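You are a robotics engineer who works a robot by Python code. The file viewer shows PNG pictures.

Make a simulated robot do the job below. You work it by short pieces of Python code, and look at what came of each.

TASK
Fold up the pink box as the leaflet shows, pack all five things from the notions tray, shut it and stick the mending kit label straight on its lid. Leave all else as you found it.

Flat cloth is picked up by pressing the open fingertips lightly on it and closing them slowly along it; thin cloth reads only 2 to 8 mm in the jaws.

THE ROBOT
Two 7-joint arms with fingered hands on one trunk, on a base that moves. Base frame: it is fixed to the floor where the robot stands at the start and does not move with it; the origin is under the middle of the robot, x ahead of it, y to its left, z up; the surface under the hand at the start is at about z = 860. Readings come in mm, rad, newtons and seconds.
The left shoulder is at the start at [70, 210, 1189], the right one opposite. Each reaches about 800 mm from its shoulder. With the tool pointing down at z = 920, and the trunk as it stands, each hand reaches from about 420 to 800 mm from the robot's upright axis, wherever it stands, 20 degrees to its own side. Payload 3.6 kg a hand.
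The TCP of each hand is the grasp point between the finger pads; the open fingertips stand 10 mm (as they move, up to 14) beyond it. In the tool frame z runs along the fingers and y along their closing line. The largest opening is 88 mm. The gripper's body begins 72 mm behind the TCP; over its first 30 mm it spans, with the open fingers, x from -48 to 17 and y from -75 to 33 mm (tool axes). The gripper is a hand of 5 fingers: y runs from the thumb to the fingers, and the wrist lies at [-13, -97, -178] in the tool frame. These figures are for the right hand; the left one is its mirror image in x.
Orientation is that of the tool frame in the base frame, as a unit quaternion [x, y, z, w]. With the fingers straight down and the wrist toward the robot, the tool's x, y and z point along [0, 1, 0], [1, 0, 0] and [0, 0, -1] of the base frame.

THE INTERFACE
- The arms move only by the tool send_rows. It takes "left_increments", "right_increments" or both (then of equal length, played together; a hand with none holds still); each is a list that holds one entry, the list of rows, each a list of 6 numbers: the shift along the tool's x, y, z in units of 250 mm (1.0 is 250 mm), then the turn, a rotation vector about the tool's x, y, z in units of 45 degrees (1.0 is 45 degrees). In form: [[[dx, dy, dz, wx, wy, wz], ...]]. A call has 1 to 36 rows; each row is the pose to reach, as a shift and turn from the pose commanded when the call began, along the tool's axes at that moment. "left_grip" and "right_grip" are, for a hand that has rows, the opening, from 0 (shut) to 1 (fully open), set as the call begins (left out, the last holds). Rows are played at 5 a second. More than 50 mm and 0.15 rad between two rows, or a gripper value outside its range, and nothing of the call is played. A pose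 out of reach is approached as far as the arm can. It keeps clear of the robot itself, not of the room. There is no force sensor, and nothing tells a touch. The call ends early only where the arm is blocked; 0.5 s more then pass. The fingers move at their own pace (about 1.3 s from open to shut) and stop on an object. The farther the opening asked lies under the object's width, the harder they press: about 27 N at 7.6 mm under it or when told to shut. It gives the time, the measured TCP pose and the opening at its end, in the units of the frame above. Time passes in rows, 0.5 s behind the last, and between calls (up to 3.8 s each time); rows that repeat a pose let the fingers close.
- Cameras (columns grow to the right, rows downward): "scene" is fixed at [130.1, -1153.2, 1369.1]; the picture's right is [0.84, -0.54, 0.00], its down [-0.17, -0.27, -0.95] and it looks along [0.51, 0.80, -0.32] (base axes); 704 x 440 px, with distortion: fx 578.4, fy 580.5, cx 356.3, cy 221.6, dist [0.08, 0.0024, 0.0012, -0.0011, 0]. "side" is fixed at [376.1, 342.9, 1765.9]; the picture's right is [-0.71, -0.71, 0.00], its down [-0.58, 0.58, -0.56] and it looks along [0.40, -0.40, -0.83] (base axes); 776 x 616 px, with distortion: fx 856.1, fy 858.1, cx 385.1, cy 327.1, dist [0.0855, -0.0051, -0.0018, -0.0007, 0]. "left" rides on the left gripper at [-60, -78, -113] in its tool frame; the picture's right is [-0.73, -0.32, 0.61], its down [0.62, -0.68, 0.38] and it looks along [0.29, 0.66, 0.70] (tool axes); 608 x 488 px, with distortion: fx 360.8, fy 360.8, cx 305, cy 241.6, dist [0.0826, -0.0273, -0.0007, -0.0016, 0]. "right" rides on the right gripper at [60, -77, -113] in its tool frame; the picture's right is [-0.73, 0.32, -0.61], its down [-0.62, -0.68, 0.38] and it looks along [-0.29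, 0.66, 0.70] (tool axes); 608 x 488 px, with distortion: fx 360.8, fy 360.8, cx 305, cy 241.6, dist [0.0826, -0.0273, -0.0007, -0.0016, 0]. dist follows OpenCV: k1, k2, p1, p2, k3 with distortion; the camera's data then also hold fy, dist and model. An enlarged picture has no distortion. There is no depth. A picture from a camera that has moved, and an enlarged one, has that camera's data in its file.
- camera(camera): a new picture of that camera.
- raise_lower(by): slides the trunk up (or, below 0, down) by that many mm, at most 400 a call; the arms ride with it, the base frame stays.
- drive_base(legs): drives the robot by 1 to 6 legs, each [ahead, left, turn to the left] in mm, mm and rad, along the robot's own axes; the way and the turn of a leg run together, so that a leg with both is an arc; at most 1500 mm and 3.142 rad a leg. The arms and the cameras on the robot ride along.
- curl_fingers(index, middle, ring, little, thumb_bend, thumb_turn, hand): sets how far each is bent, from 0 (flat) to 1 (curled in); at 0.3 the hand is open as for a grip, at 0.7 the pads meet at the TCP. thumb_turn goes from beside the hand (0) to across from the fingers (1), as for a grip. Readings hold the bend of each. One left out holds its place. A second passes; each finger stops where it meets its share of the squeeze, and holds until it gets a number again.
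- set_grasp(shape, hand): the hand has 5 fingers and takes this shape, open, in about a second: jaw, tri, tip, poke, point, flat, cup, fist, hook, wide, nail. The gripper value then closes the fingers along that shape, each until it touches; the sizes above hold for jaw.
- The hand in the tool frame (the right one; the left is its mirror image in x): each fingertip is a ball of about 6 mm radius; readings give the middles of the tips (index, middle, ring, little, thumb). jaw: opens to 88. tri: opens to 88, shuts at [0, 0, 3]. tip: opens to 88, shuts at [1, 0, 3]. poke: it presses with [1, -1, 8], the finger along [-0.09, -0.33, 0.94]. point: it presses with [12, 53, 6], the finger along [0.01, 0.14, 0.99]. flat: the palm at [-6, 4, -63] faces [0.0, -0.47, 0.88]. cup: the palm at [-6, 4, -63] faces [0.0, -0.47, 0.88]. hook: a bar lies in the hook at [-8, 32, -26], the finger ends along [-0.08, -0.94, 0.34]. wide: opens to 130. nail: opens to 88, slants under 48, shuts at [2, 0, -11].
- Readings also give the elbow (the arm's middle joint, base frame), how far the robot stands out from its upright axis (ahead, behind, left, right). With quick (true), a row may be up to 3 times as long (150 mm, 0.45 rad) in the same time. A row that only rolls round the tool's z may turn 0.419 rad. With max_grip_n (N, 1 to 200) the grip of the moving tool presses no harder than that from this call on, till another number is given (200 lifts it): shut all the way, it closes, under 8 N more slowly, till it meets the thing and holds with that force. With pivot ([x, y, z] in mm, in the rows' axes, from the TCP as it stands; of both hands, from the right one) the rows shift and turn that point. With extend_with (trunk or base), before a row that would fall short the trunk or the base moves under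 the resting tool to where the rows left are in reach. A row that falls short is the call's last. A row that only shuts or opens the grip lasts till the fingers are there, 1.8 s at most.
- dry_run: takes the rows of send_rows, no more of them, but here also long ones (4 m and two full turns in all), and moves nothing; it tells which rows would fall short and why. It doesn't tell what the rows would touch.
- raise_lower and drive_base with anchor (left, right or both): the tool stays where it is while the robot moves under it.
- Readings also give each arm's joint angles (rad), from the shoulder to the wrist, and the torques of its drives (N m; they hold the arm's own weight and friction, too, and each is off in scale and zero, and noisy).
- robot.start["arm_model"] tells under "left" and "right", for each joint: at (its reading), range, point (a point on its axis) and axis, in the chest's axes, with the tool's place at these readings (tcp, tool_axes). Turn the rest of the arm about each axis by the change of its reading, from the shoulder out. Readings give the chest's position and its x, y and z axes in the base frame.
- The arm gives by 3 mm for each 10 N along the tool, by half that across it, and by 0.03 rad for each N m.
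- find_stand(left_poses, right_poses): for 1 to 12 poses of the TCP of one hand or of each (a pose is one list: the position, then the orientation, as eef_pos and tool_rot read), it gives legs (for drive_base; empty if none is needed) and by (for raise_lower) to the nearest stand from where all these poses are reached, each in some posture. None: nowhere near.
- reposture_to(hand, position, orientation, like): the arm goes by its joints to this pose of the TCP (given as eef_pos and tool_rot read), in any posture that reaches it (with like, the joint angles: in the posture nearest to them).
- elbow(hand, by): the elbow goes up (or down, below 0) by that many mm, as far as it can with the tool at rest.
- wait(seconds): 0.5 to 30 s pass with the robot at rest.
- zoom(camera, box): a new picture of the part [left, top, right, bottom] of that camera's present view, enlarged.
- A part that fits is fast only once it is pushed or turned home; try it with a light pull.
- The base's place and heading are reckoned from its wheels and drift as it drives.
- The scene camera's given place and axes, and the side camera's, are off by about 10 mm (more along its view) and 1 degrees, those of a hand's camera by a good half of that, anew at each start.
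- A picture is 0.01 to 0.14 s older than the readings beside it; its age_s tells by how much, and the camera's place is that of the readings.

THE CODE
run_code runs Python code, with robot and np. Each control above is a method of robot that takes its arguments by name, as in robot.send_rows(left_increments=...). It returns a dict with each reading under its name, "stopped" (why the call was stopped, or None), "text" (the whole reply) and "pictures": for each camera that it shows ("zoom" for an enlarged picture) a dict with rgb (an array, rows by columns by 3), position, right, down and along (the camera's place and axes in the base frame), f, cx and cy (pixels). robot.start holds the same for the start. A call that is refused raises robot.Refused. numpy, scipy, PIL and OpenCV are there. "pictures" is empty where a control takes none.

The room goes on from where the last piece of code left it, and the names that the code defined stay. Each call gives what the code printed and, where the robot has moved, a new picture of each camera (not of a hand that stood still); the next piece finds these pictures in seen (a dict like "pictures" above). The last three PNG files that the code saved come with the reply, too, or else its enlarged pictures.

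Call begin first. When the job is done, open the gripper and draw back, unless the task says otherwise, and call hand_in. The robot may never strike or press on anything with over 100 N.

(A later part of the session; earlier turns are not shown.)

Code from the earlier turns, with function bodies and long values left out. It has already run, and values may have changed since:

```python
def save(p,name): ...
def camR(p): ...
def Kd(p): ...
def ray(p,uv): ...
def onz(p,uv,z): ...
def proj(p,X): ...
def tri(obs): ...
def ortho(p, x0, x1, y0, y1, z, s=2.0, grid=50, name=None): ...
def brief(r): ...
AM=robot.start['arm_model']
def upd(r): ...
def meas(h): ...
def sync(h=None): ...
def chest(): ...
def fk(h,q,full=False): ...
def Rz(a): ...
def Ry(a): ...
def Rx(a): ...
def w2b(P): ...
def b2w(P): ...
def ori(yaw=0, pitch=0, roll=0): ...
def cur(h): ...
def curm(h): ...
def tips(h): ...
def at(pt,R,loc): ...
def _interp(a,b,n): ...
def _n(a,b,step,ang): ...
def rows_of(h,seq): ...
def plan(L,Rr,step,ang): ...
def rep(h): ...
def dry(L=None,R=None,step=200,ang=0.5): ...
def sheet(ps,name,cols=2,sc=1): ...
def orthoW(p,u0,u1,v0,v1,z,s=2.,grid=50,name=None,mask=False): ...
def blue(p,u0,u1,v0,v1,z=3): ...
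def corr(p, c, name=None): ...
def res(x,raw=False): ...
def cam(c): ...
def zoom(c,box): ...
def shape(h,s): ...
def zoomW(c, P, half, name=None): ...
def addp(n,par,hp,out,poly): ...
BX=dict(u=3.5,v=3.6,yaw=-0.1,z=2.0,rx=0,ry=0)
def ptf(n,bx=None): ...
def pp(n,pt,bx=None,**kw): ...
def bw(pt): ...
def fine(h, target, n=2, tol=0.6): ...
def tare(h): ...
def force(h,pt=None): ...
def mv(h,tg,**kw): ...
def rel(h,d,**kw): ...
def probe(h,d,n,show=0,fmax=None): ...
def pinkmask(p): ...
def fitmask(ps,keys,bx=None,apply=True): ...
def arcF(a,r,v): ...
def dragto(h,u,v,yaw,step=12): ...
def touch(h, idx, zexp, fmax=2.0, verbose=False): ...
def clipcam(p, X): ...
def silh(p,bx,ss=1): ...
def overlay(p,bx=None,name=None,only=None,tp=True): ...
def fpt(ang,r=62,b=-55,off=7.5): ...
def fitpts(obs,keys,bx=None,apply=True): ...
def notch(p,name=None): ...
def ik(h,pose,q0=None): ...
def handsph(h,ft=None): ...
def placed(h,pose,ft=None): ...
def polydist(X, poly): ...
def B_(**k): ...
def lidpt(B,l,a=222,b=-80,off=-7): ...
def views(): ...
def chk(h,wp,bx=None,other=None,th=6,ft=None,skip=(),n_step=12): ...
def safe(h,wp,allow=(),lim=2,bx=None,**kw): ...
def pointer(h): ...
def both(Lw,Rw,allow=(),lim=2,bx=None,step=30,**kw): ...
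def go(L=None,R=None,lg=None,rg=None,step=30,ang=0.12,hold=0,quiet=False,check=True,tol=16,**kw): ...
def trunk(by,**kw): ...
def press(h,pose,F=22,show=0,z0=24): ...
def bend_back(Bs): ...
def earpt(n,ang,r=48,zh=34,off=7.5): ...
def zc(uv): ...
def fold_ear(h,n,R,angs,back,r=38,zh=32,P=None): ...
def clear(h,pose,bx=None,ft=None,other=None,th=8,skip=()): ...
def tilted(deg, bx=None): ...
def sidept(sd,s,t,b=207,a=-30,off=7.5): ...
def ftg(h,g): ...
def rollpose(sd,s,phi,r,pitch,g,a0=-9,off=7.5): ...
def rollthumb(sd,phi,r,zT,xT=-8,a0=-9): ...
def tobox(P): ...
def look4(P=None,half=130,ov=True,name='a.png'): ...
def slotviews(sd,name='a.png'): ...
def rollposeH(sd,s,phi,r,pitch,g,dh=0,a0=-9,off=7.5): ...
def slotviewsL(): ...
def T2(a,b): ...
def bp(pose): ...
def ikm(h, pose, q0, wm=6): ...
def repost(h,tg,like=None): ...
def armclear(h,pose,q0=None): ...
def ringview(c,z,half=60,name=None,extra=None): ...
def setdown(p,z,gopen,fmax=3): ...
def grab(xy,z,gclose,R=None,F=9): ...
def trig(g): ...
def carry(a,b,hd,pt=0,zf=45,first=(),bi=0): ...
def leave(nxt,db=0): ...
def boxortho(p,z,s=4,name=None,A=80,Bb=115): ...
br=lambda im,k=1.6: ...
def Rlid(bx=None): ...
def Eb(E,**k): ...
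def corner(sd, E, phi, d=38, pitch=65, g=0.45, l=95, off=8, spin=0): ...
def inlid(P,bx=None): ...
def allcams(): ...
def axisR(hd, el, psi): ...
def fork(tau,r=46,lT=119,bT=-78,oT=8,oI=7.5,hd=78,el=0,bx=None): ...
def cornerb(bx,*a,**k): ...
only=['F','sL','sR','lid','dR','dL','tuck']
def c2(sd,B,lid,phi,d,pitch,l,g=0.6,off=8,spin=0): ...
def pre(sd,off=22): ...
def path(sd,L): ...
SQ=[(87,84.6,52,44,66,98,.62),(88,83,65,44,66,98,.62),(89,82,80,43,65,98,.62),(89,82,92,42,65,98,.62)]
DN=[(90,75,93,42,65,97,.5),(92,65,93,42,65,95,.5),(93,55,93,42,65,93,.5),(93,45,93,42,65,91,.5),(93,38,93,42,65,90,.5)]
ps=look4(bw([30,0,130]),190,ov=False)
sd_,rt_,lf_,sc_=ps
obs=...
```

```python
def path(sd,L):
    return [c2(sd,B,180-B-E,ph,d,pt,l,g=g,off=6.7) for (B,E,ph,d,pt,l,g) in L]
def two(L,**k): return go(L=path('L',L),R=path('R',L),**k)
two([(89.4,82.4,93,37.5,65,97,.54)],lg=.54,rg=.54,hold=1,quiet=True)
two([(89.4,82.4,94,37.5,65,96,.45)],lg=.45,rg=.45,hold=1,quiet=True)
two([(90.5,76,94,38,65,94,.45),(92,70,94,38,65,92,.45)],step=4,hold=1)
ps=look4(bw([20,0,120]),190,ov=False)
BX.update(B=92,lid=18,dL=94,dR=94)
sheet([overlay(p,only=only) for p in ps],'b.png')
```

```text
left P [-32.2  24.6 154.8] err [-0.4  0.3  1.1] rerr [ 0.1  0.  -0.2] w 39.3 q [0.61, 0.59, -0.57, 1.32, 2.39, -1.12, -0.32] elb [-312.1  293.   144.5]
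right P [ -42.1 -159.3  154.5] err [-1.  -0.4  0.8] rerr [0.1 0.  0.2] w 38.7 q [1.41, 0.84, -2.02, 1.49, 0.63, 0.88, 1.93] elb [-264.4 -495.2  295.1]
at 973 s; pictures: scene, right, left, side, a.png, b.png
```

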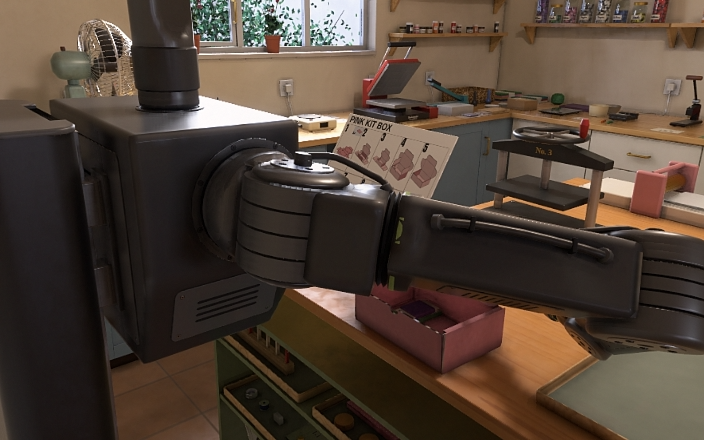

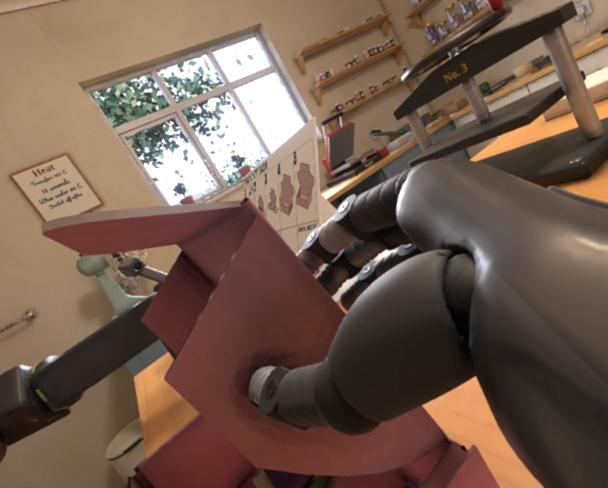

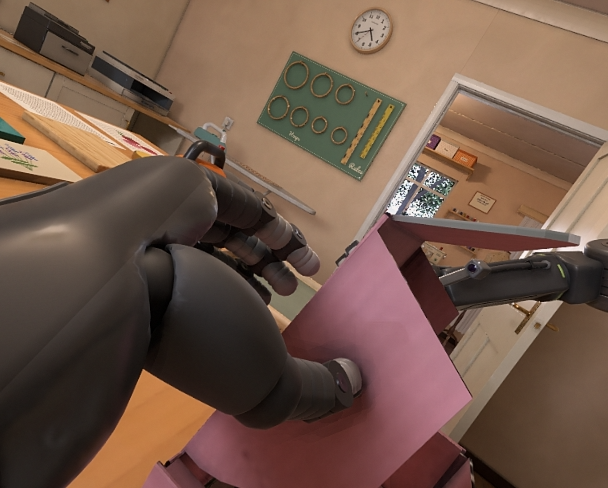

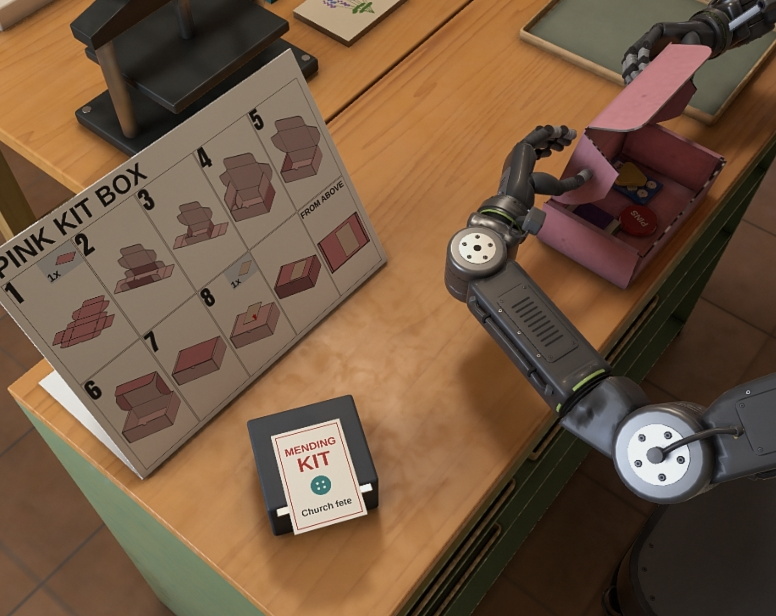

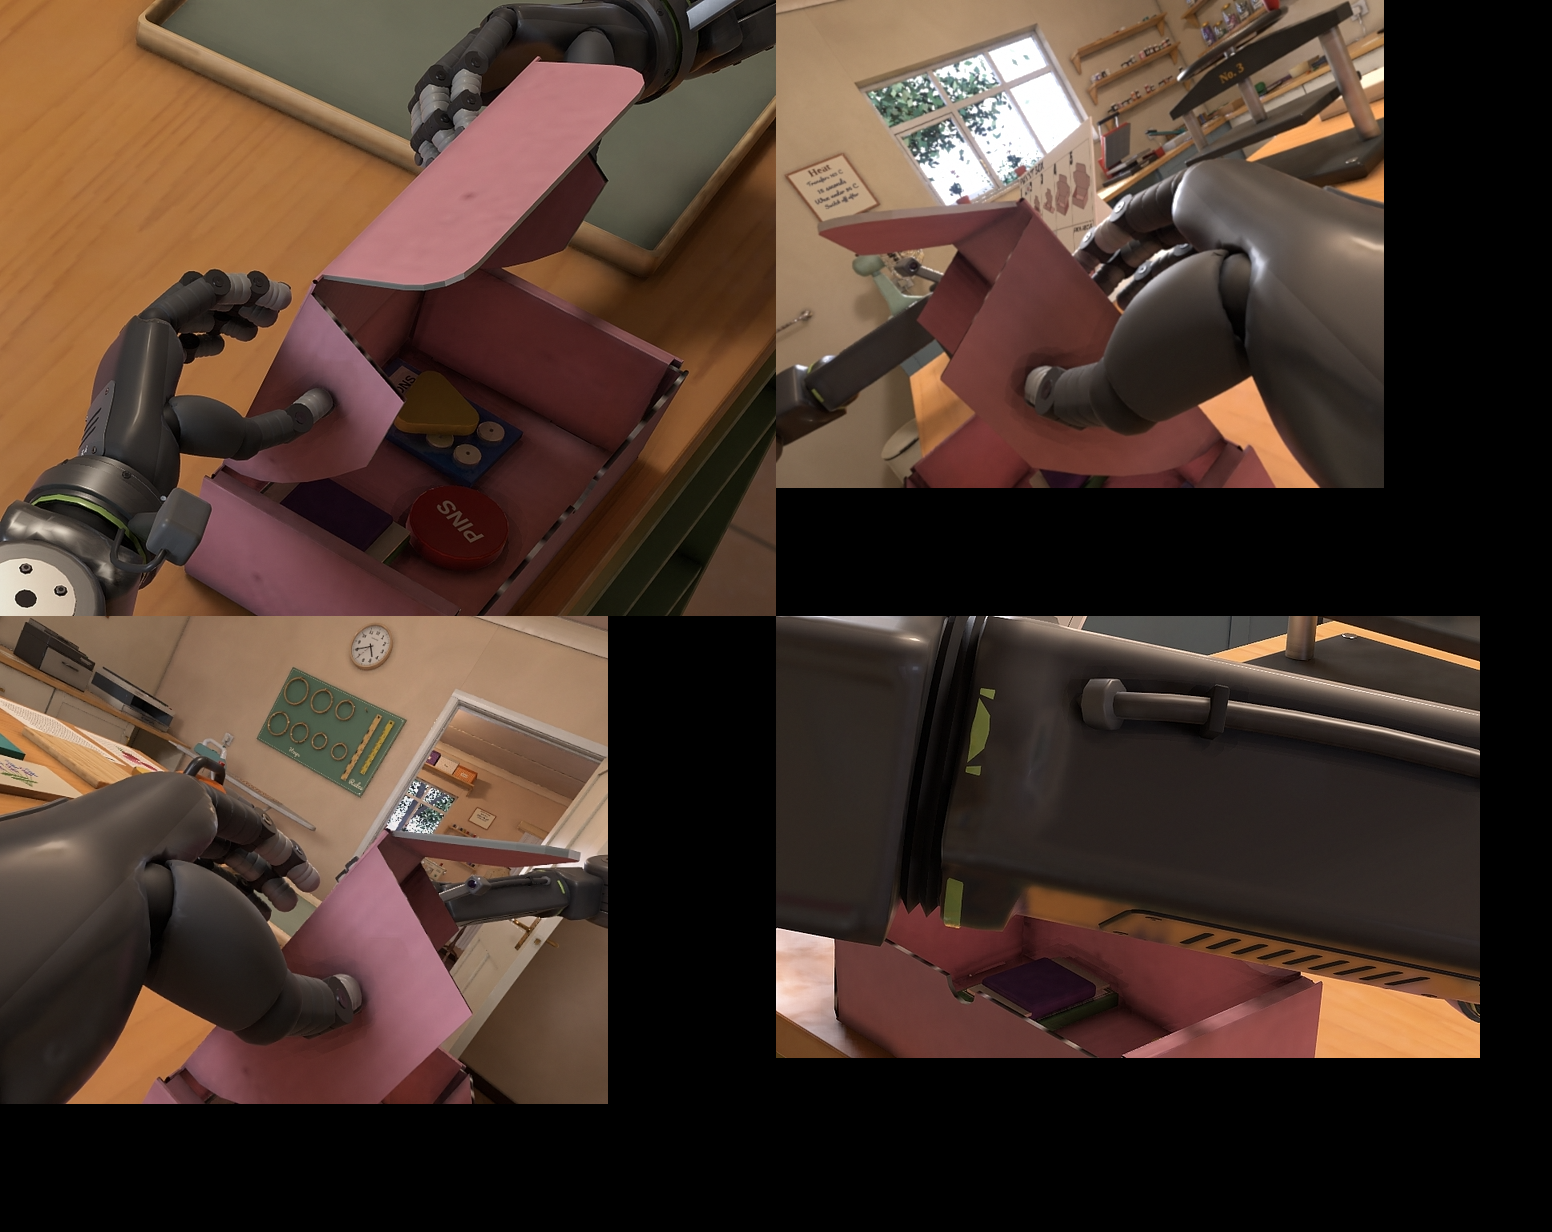

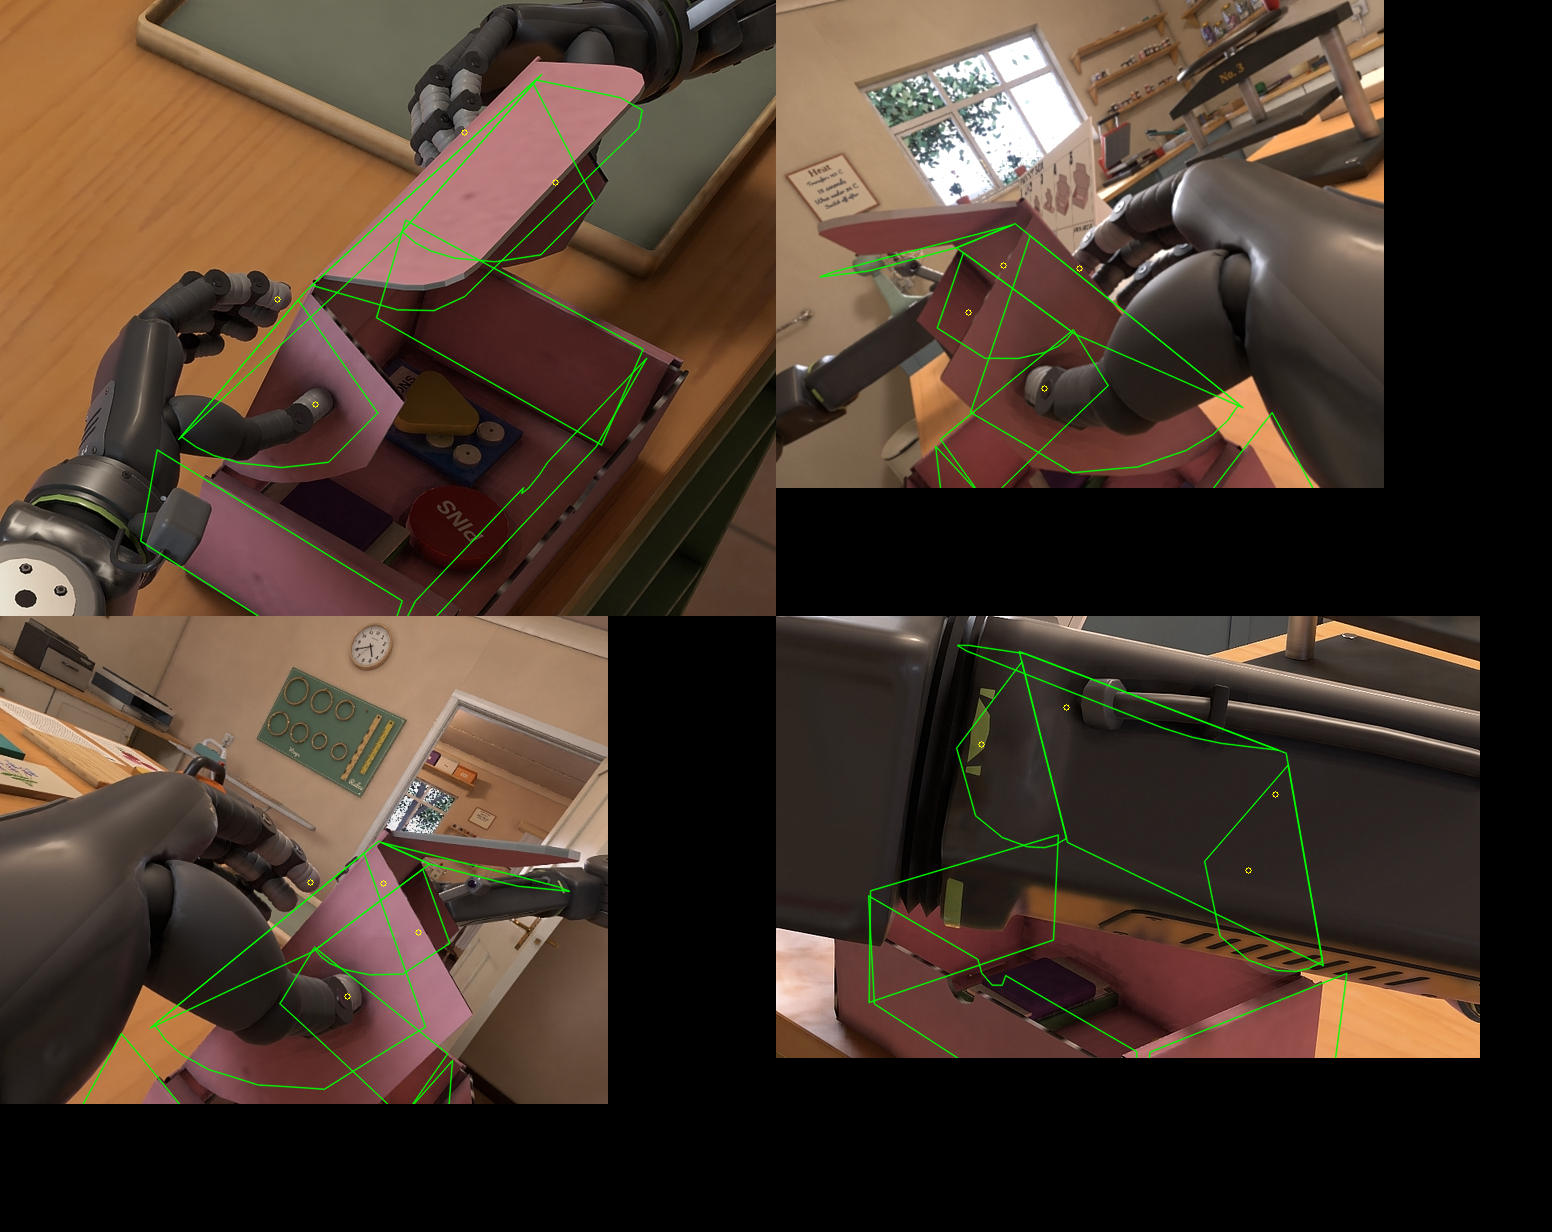

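```python
sd_,rt_,lf_,sc_=ps
obs=[(sd_,'dL',(247,157),(403,402)),(sd_,'dL',(200,157),(366,466)),(sd_,'lid',(275,-97),(539,59)),(sd_,'lid',(275,97),(317,280)),
(sd_,'dR',(247,-157),(607,180)),(sd_,'dR',(200,-157),(564,249)),
(lf_,'dL',(247,157),(471,1014-616)),(lf_,'lid',(275,97),(387,831-616)),
(rt_,'dR',(247,-157),(942-776,378)),(rt_,'dL',(247,157),(917-776,320)),(rt_,'lid',(275,-97),(1023-776,200)),
(sd_,'sL',(71,108),(186,571)),(sd_,'sL',(71,177.5),(206,476)),(sd_,'sR',(-71,-177.5),(682,361)),(sc_,'sR',(71,-177.5),(1321-776,981-616)),(sc_,'sL',(-71,108),(837-776,1019-616))]
BX.update(u=-84,lid=8)
fitpts(obs,['u','v','yaw','B','lid','dL','dR'])
for h,n in (('left','dL'),('right','dR')):
    R,t=ptf(n,BX); print((tips(h)[4]-t)@R, inlid(tips(h)[[0,1,2,4]]).round(1).tolist())
sheet([overlay(p,only=only) for p in ps],'a.png')
```

```text
{'u': -83.2, 'v': -68.5, 'yaw': -0.8, 'B': 89.1, 'lid': 11.5, 'dL': 89.8, 'dR': 98.5} res mm [0.7, 1.8, 1.1, 1.2, 0.7, 1.9, 1.4, 2.4, 1.3, 1.7, 1.7, 1.8, 0.8, 0.8, 1.5, 0.8]
[220.6 125.7  -6.9] [[94.0, 79.2, 15.6], [80.1, 78.7, 16.8], [66.6, 80.6, 21.5], [81.1, 104.0, -28.7]]
[ 220.6 -135.    -6.4] [[94.2, -75.6, 8.5], [80.7, -76.5, 10.2], [66.8, -80.2, 14.8], [81.1, -97.7, -38.5]]
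at 973 s; pictures: a.png
```

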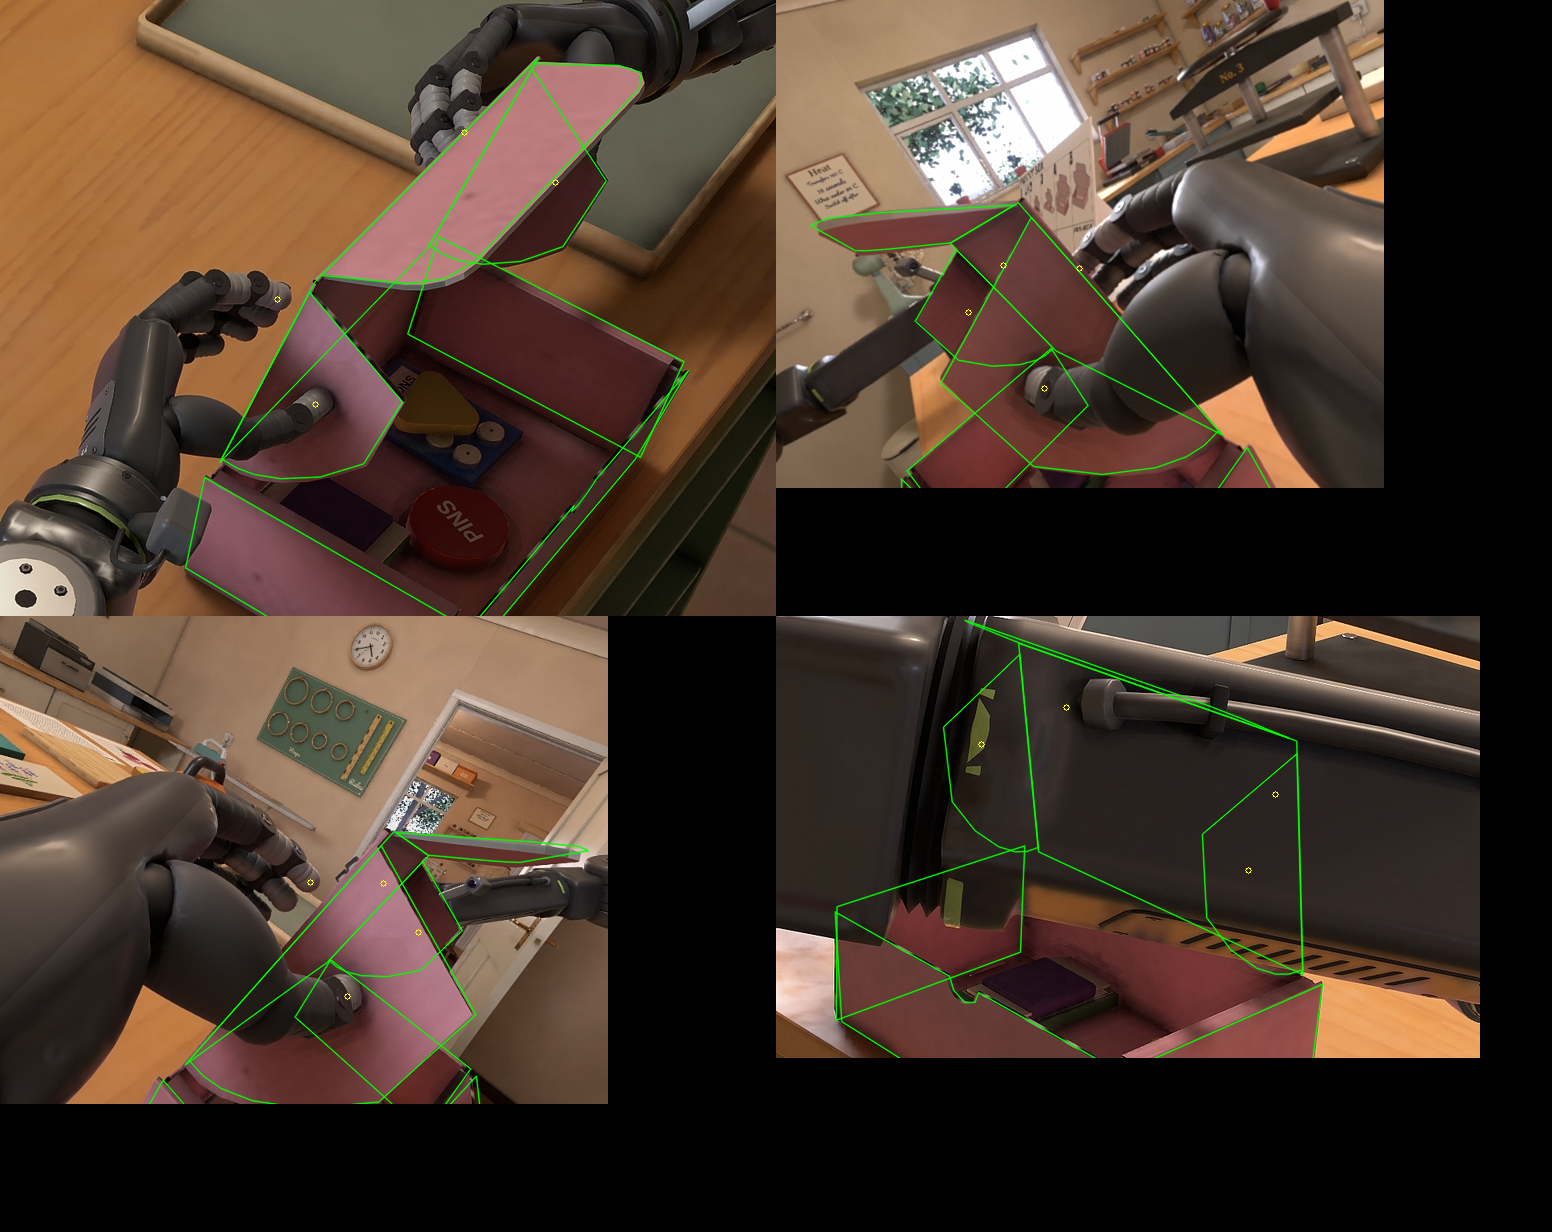

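```python
PLc,RLc=cur('left');PRc,RRc=cur('right')
go(L=[(PLc+[30,0,1],RLc),(PLc+[62,0,2],RLc)],R=[(PRc+[30,0,1],RRc),(PRc+[62,0,2],RRc)],step=5,hold=1)
ps=look4(bw([60,0,120]),200,ov=False)
```

```text
left P [ 30.9  25.2 157.3] err [0.8 0.9 1.6] rerr [ 0.1 -0.1 -0.3] w 39.7 q [0.83, 0.43, -0.59, 0.9, 2.35, -1.29, -0.39] elb [-258.5  253.5  171.1]
right P [  18.9 -157.9  155.6] err [-2.   1.  -0.1] rerr [ 0.1 -0.   0.3] w 37.4 q [1.4, 0.66, -2.01, 1.15, 0.61, 1.01, 2.07] elb [-231.6 -452.2  287.9]
at 977 s; pictures: scene, right, left, side, a.png
```

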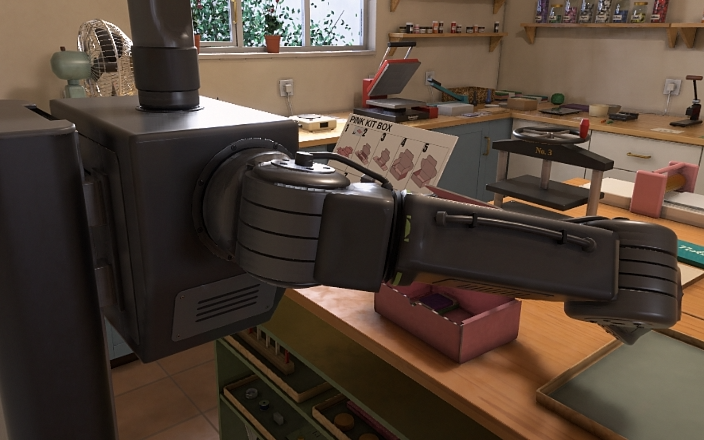

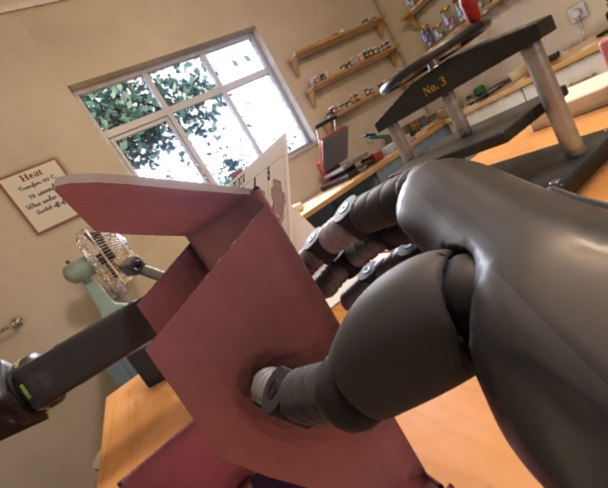

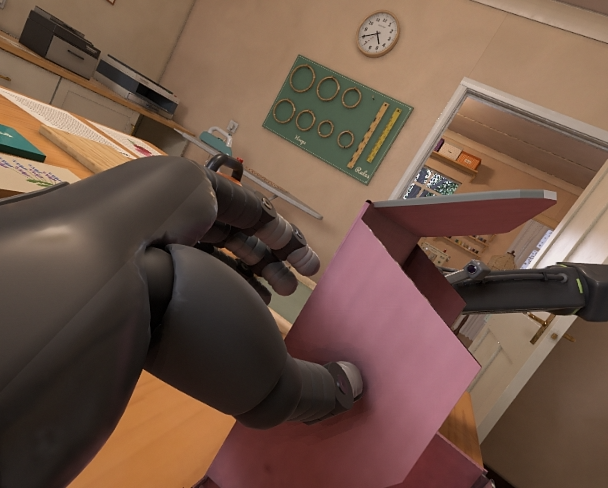

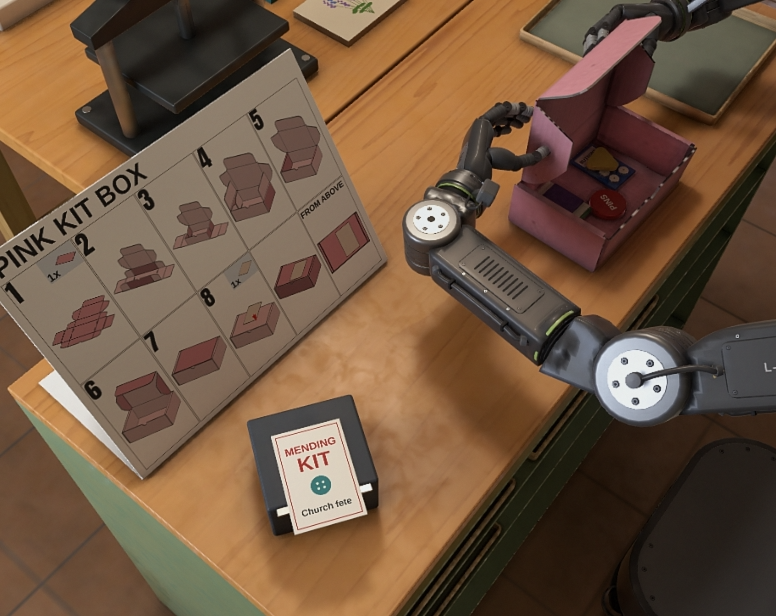

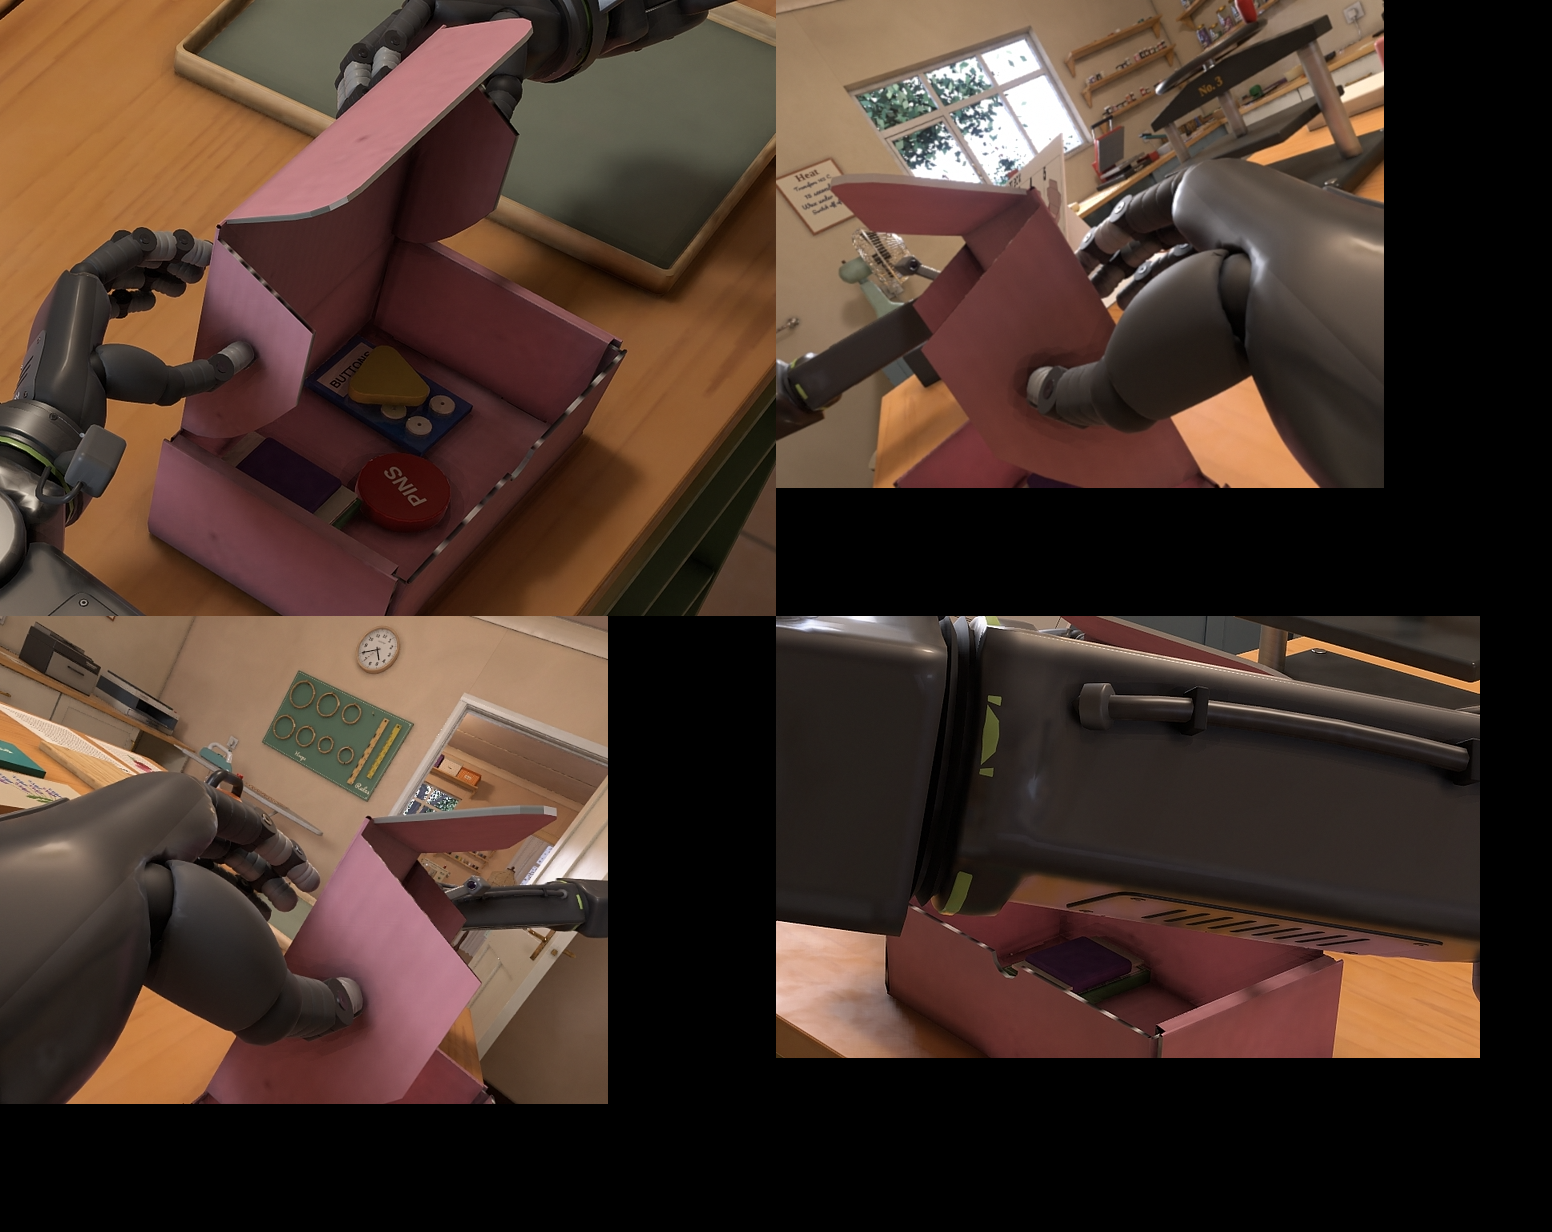

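```python
PLc,RLc=cur('left');PRc,RRc=cur('right')
go(L=[(PLc+[3,25,0],RLc),(PLc+[8,75,15],RLc)],R=[(PRc+[3,-25,0],RRc),(PRc+[8,-75,15],RRc)],step=8,hold=2)
BX.update(u=-42,v=-68,yaw=-1.5,B=86,lid=3,dL=55,dR=60)
ps=allcams(); fitmask(ps,['u','v','yaw','B','lid','dL','dR','tuck'],apply=True)
sheet([overlay(p,only=only) for p in ps],'a.png')
```

```text
left P [ 37.5 101.  171.8] err [-0.7  1.8  1.1] rerr [-0.1 -0.1 -0.2] w 39.0 q [1.05, 0.59, -1.05, 0.69, 2.82, -1.41, -0.56] elb [-243.4  284.3  222.5]
right P [  28.5 -232.6  170.5] err [-0.4  1.3 -0.2] rerr [ 0.2 -0.   0.1] w 39.1 q [1.44, 0.73, -2.08, 1.02, 0.58, 1.2, 2.17] elb [-243.7 -467.7  298.5]
{'u': -38.1, 'v': -66.8, 'yaw': -1.4, 'B': 86.8, 'lid': 4.3, 'dL': 75.1, 'dR': 79.4, 'tuck': 56.2} cost 58627 -> 53936
at 980 s; pictures: scene, right, left, side, a.png
```

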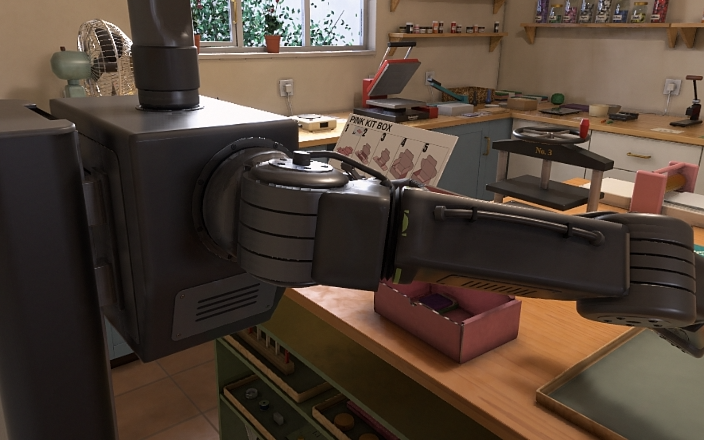

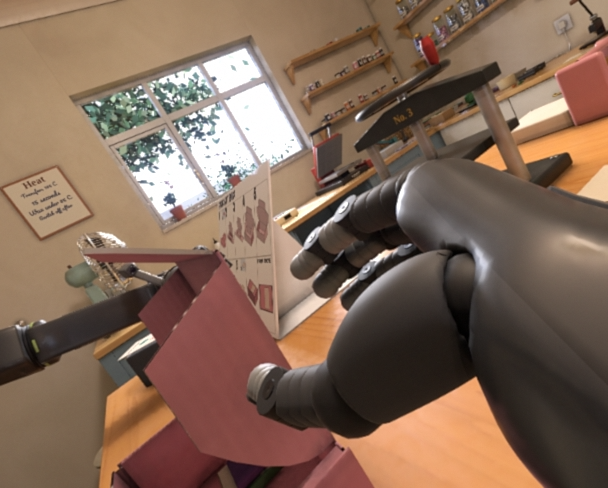

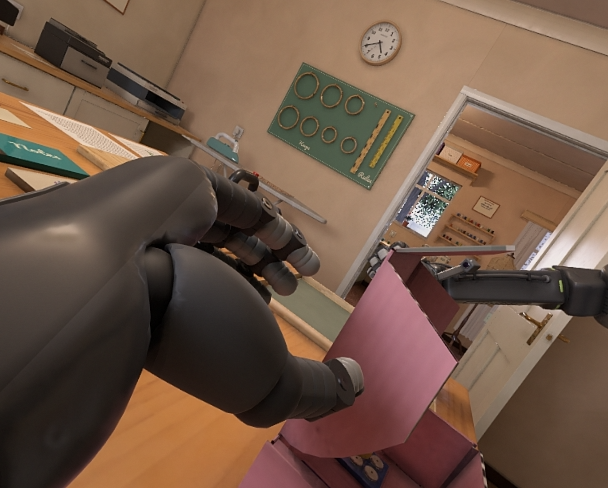

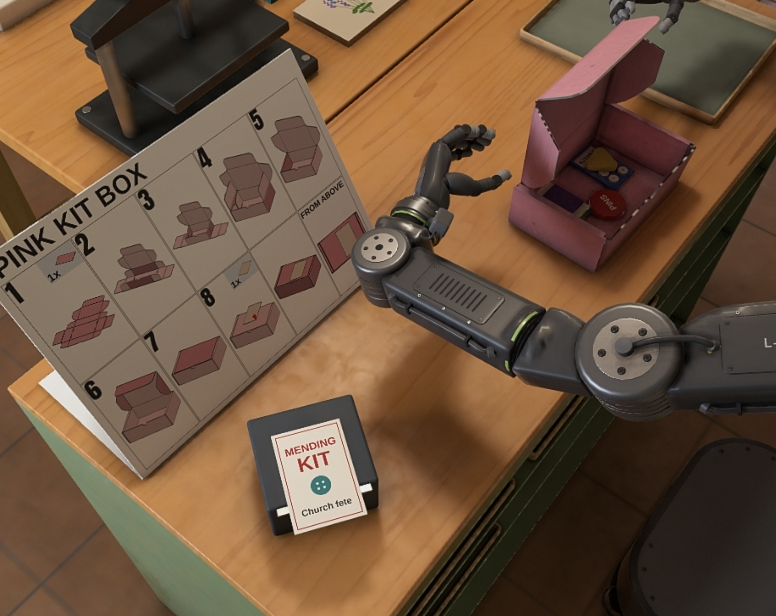

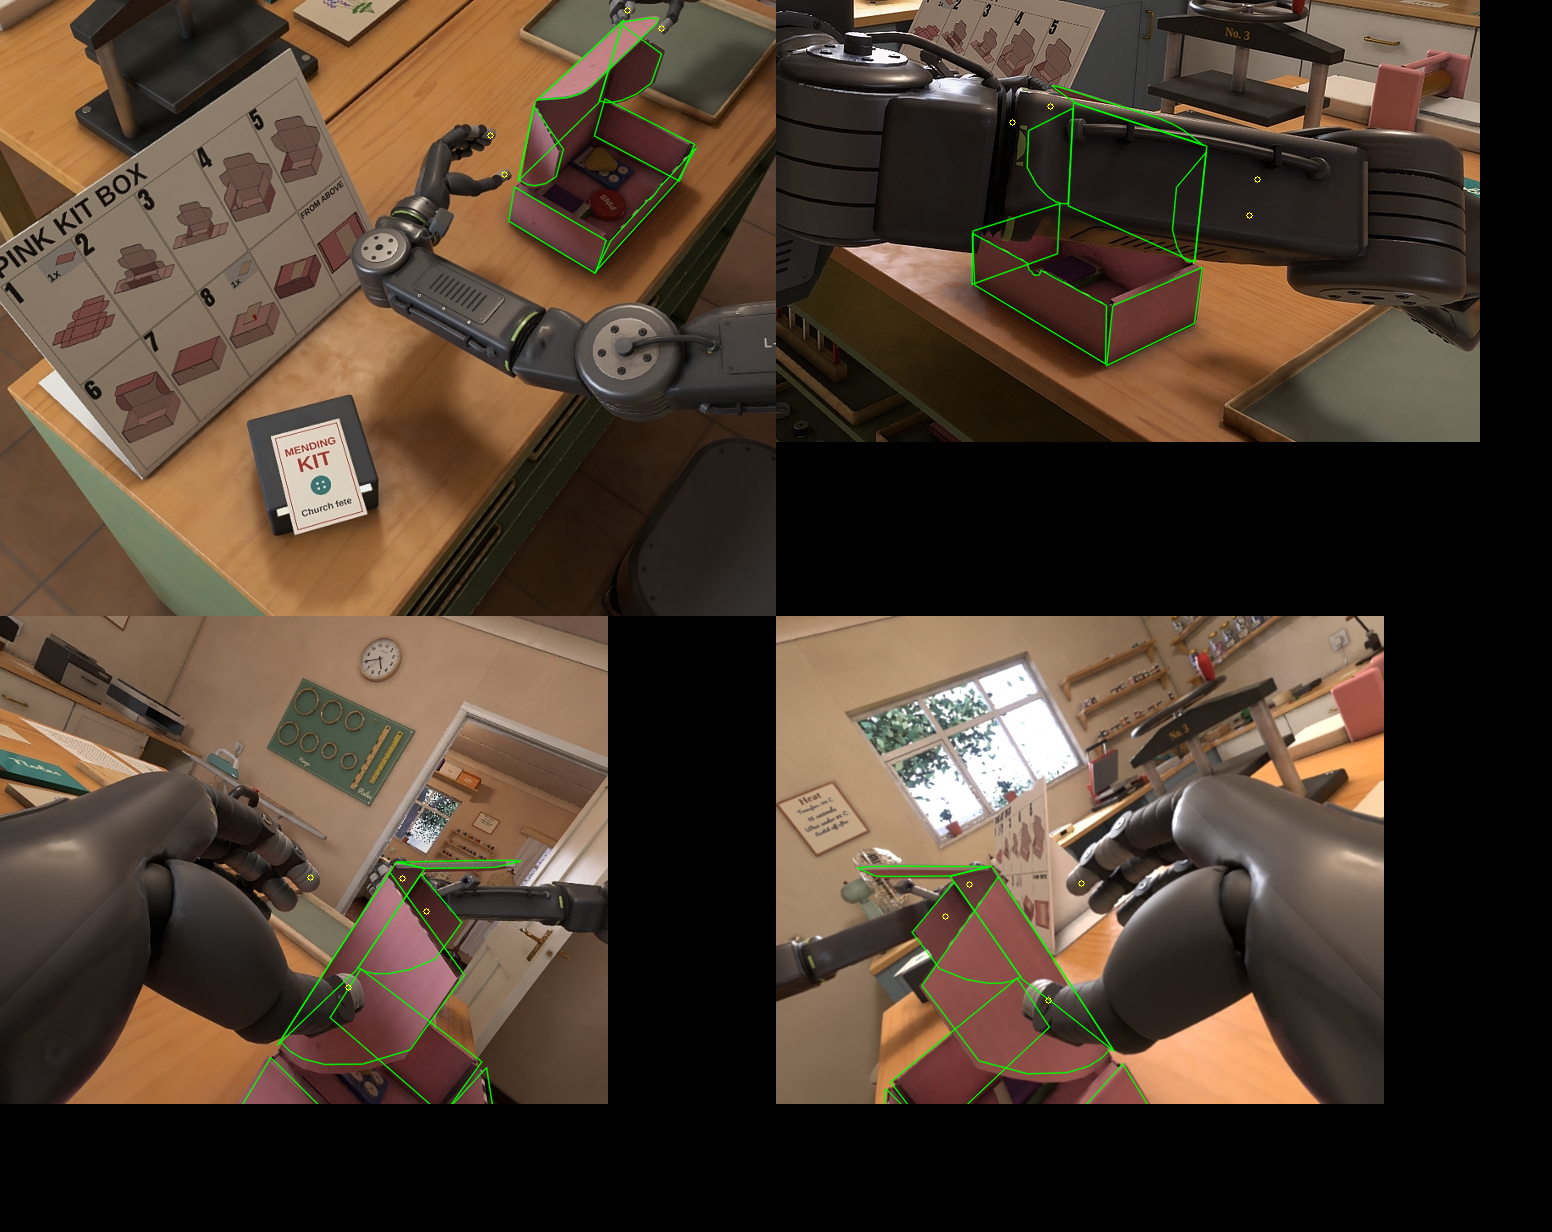

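```python
for k in range(2):
    robot.wait(seconds=6.0)
    ps=allcams(); fitmask(ps,['dL','dR','tuck','lid'],apply=True)
sheet([overlay(p,only=only) for p in ps],'a.png')
```

```text
{'dL': 74.1, 'dR': 82.5, 'tuck': 56.6, 'lid': 4.0} cost 53594 -> 53474
{'dL': 76.9, 'dR': 81.9, 'tuck': 56.9, 'lid': 4.0} cost 55272 -> 55238
at 992 s; pictures: scene, side, a.png
```

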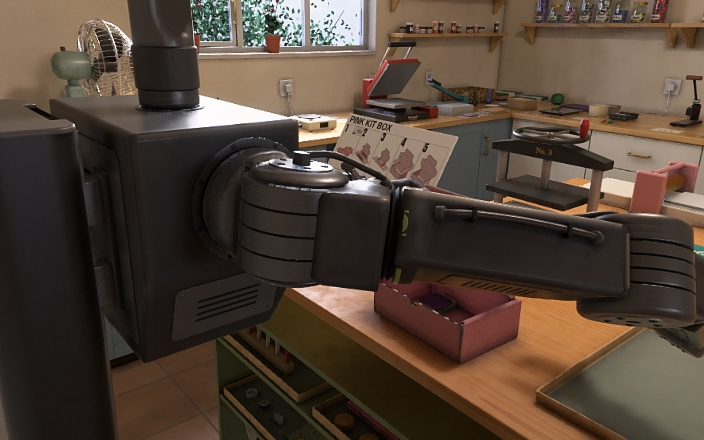

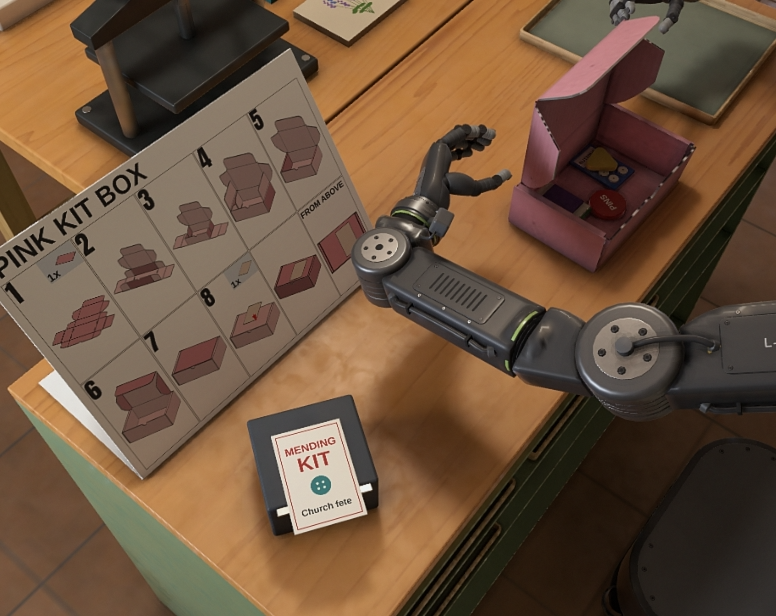

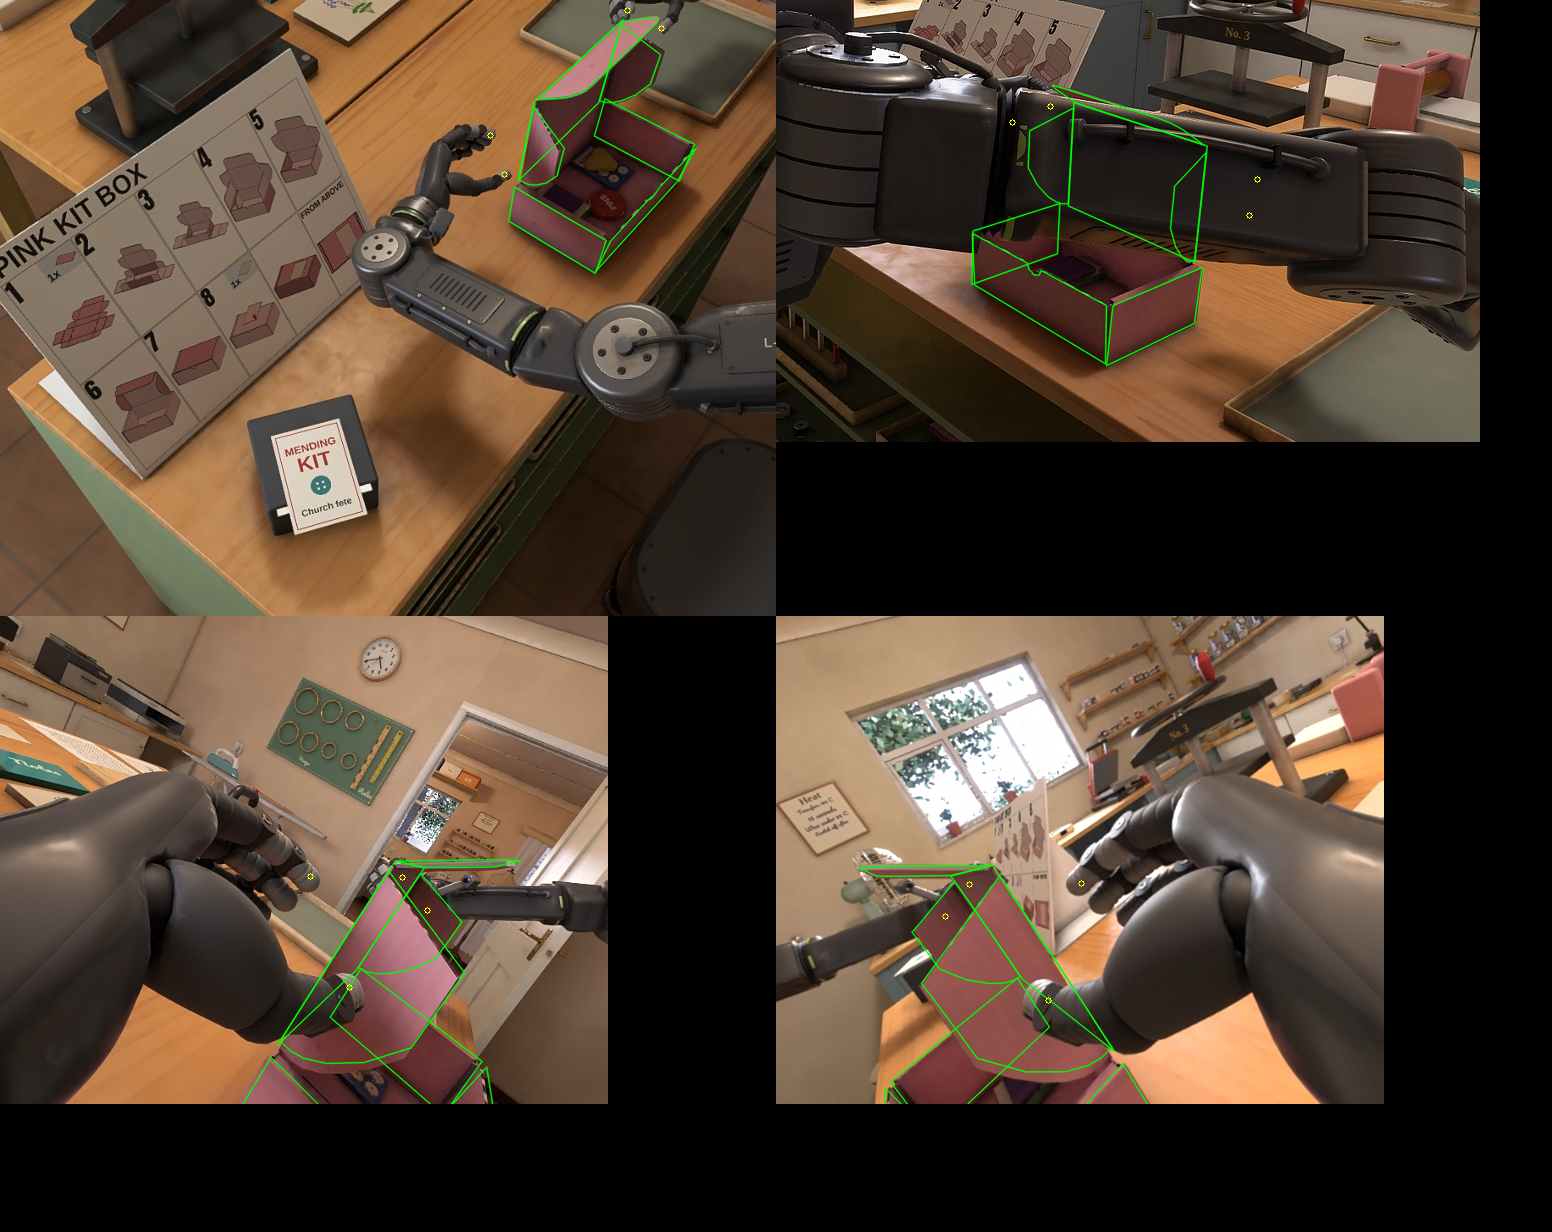

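```python
BX.update(dL=75,dR=80)
B0,E0=BX['B'],180-BX['B']-BX['lid']
pl=[c2(sd,B0,BX['lid'],72,43,70,92,g=.66,off=20) for sd in 'LR']
SQ=[(B0,E0,76,43,70,92,.66),(B0,E0-.5,90,43,70,92,.66),(B0,E0-.5,105,43,70,92,.66)]
print(dry(L=[pl[0]]+path('L',SQ),R=[pl[1]]+path('R',SQ)).split('\n')[0])
print(clear('right',path('R',SQ)[-1],B_(dR=105),ft=ftg('right',.66),th=6))
go(L=[pl[0]],R=[pl[1]],lg=.66,rg=.66,step=10,hold=1)
two(SQ,step=5,hold=1)
BX.update(dL=105,dR=105)
ps=allcams(); fitmask(ps,['u','v','yaw','lid','dL','dR'],apply=True)
for h,n in (('left','dL'),('right','dR')):
    R,t=ptf(n,BX); print((tips(h)[4]-t)@R, inlid(tips(h)[[0,1,2,4]]).round(1).tolist())
ps=look4(bw([40,0,120]),200,ov=only)
```

```text
every row is in reach
['thumb-dR -1']
left P [ 37.6  52.6 164.1] err [1.3 2.2 0.2] rerr [-0.2 -0.5 -0.2] w 57.3 q [0.84, 0.63, -0.83, 1.07, 2.57, -1.06, -0.1] elb [-276.8  297.9  187.2]
right P [  28.6 -185.5  162.1] err [-1.9  2.1 -1.8] rerr [-0.2  0.   0.1] w 57.5 q [1.48, 0.72, -2.11, 1.21, 0.66, 0.95, 2.37] elb [-241.4 -468.3  305.8]
left P [ 27.1  13.5 164.3] err [ 1.1 -0.2  0.6] rerr [-0.3 -0.1 -0.3] w 57.5 q [0.78, 0.58, -0.75, 1.18, 2.46, -0.98, -0.04] elb [-284.1  287.9  167.4]
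right P [  21.5 -149.2  161.8] err [-0.6  1.2 -1.9] rerr [-0.  -0.2  0.2] w 62.9 q [1.46, 0.7, -2.07, 1.28, 0.69, 0.85, 2.31] elb [-237.6 -459.6  306. ]
{'u': -40.3, 'v': -63.8, 'yaw': -1.5, 'lid': 5.9, 'dL': 104.8, 'dR': 106.0} cost 62403 -> 56372
[233.4 137.   -3.7] [[97.0, 63.8, 28.7], [83.1, 63.6, 27.9], [68.8, 66.1, 28.1], [93.9, 90.4, -39.6]]
[ 230.2 -137.7   -7.8] [[94.3, -67.3, 25.1], [80.7, -67.5, 26.1], [66.1, -72.1, 26.8], [90.7, -93.3, -41.3]]
at 996 s; pictures: scene, right, left, side, a.png
```

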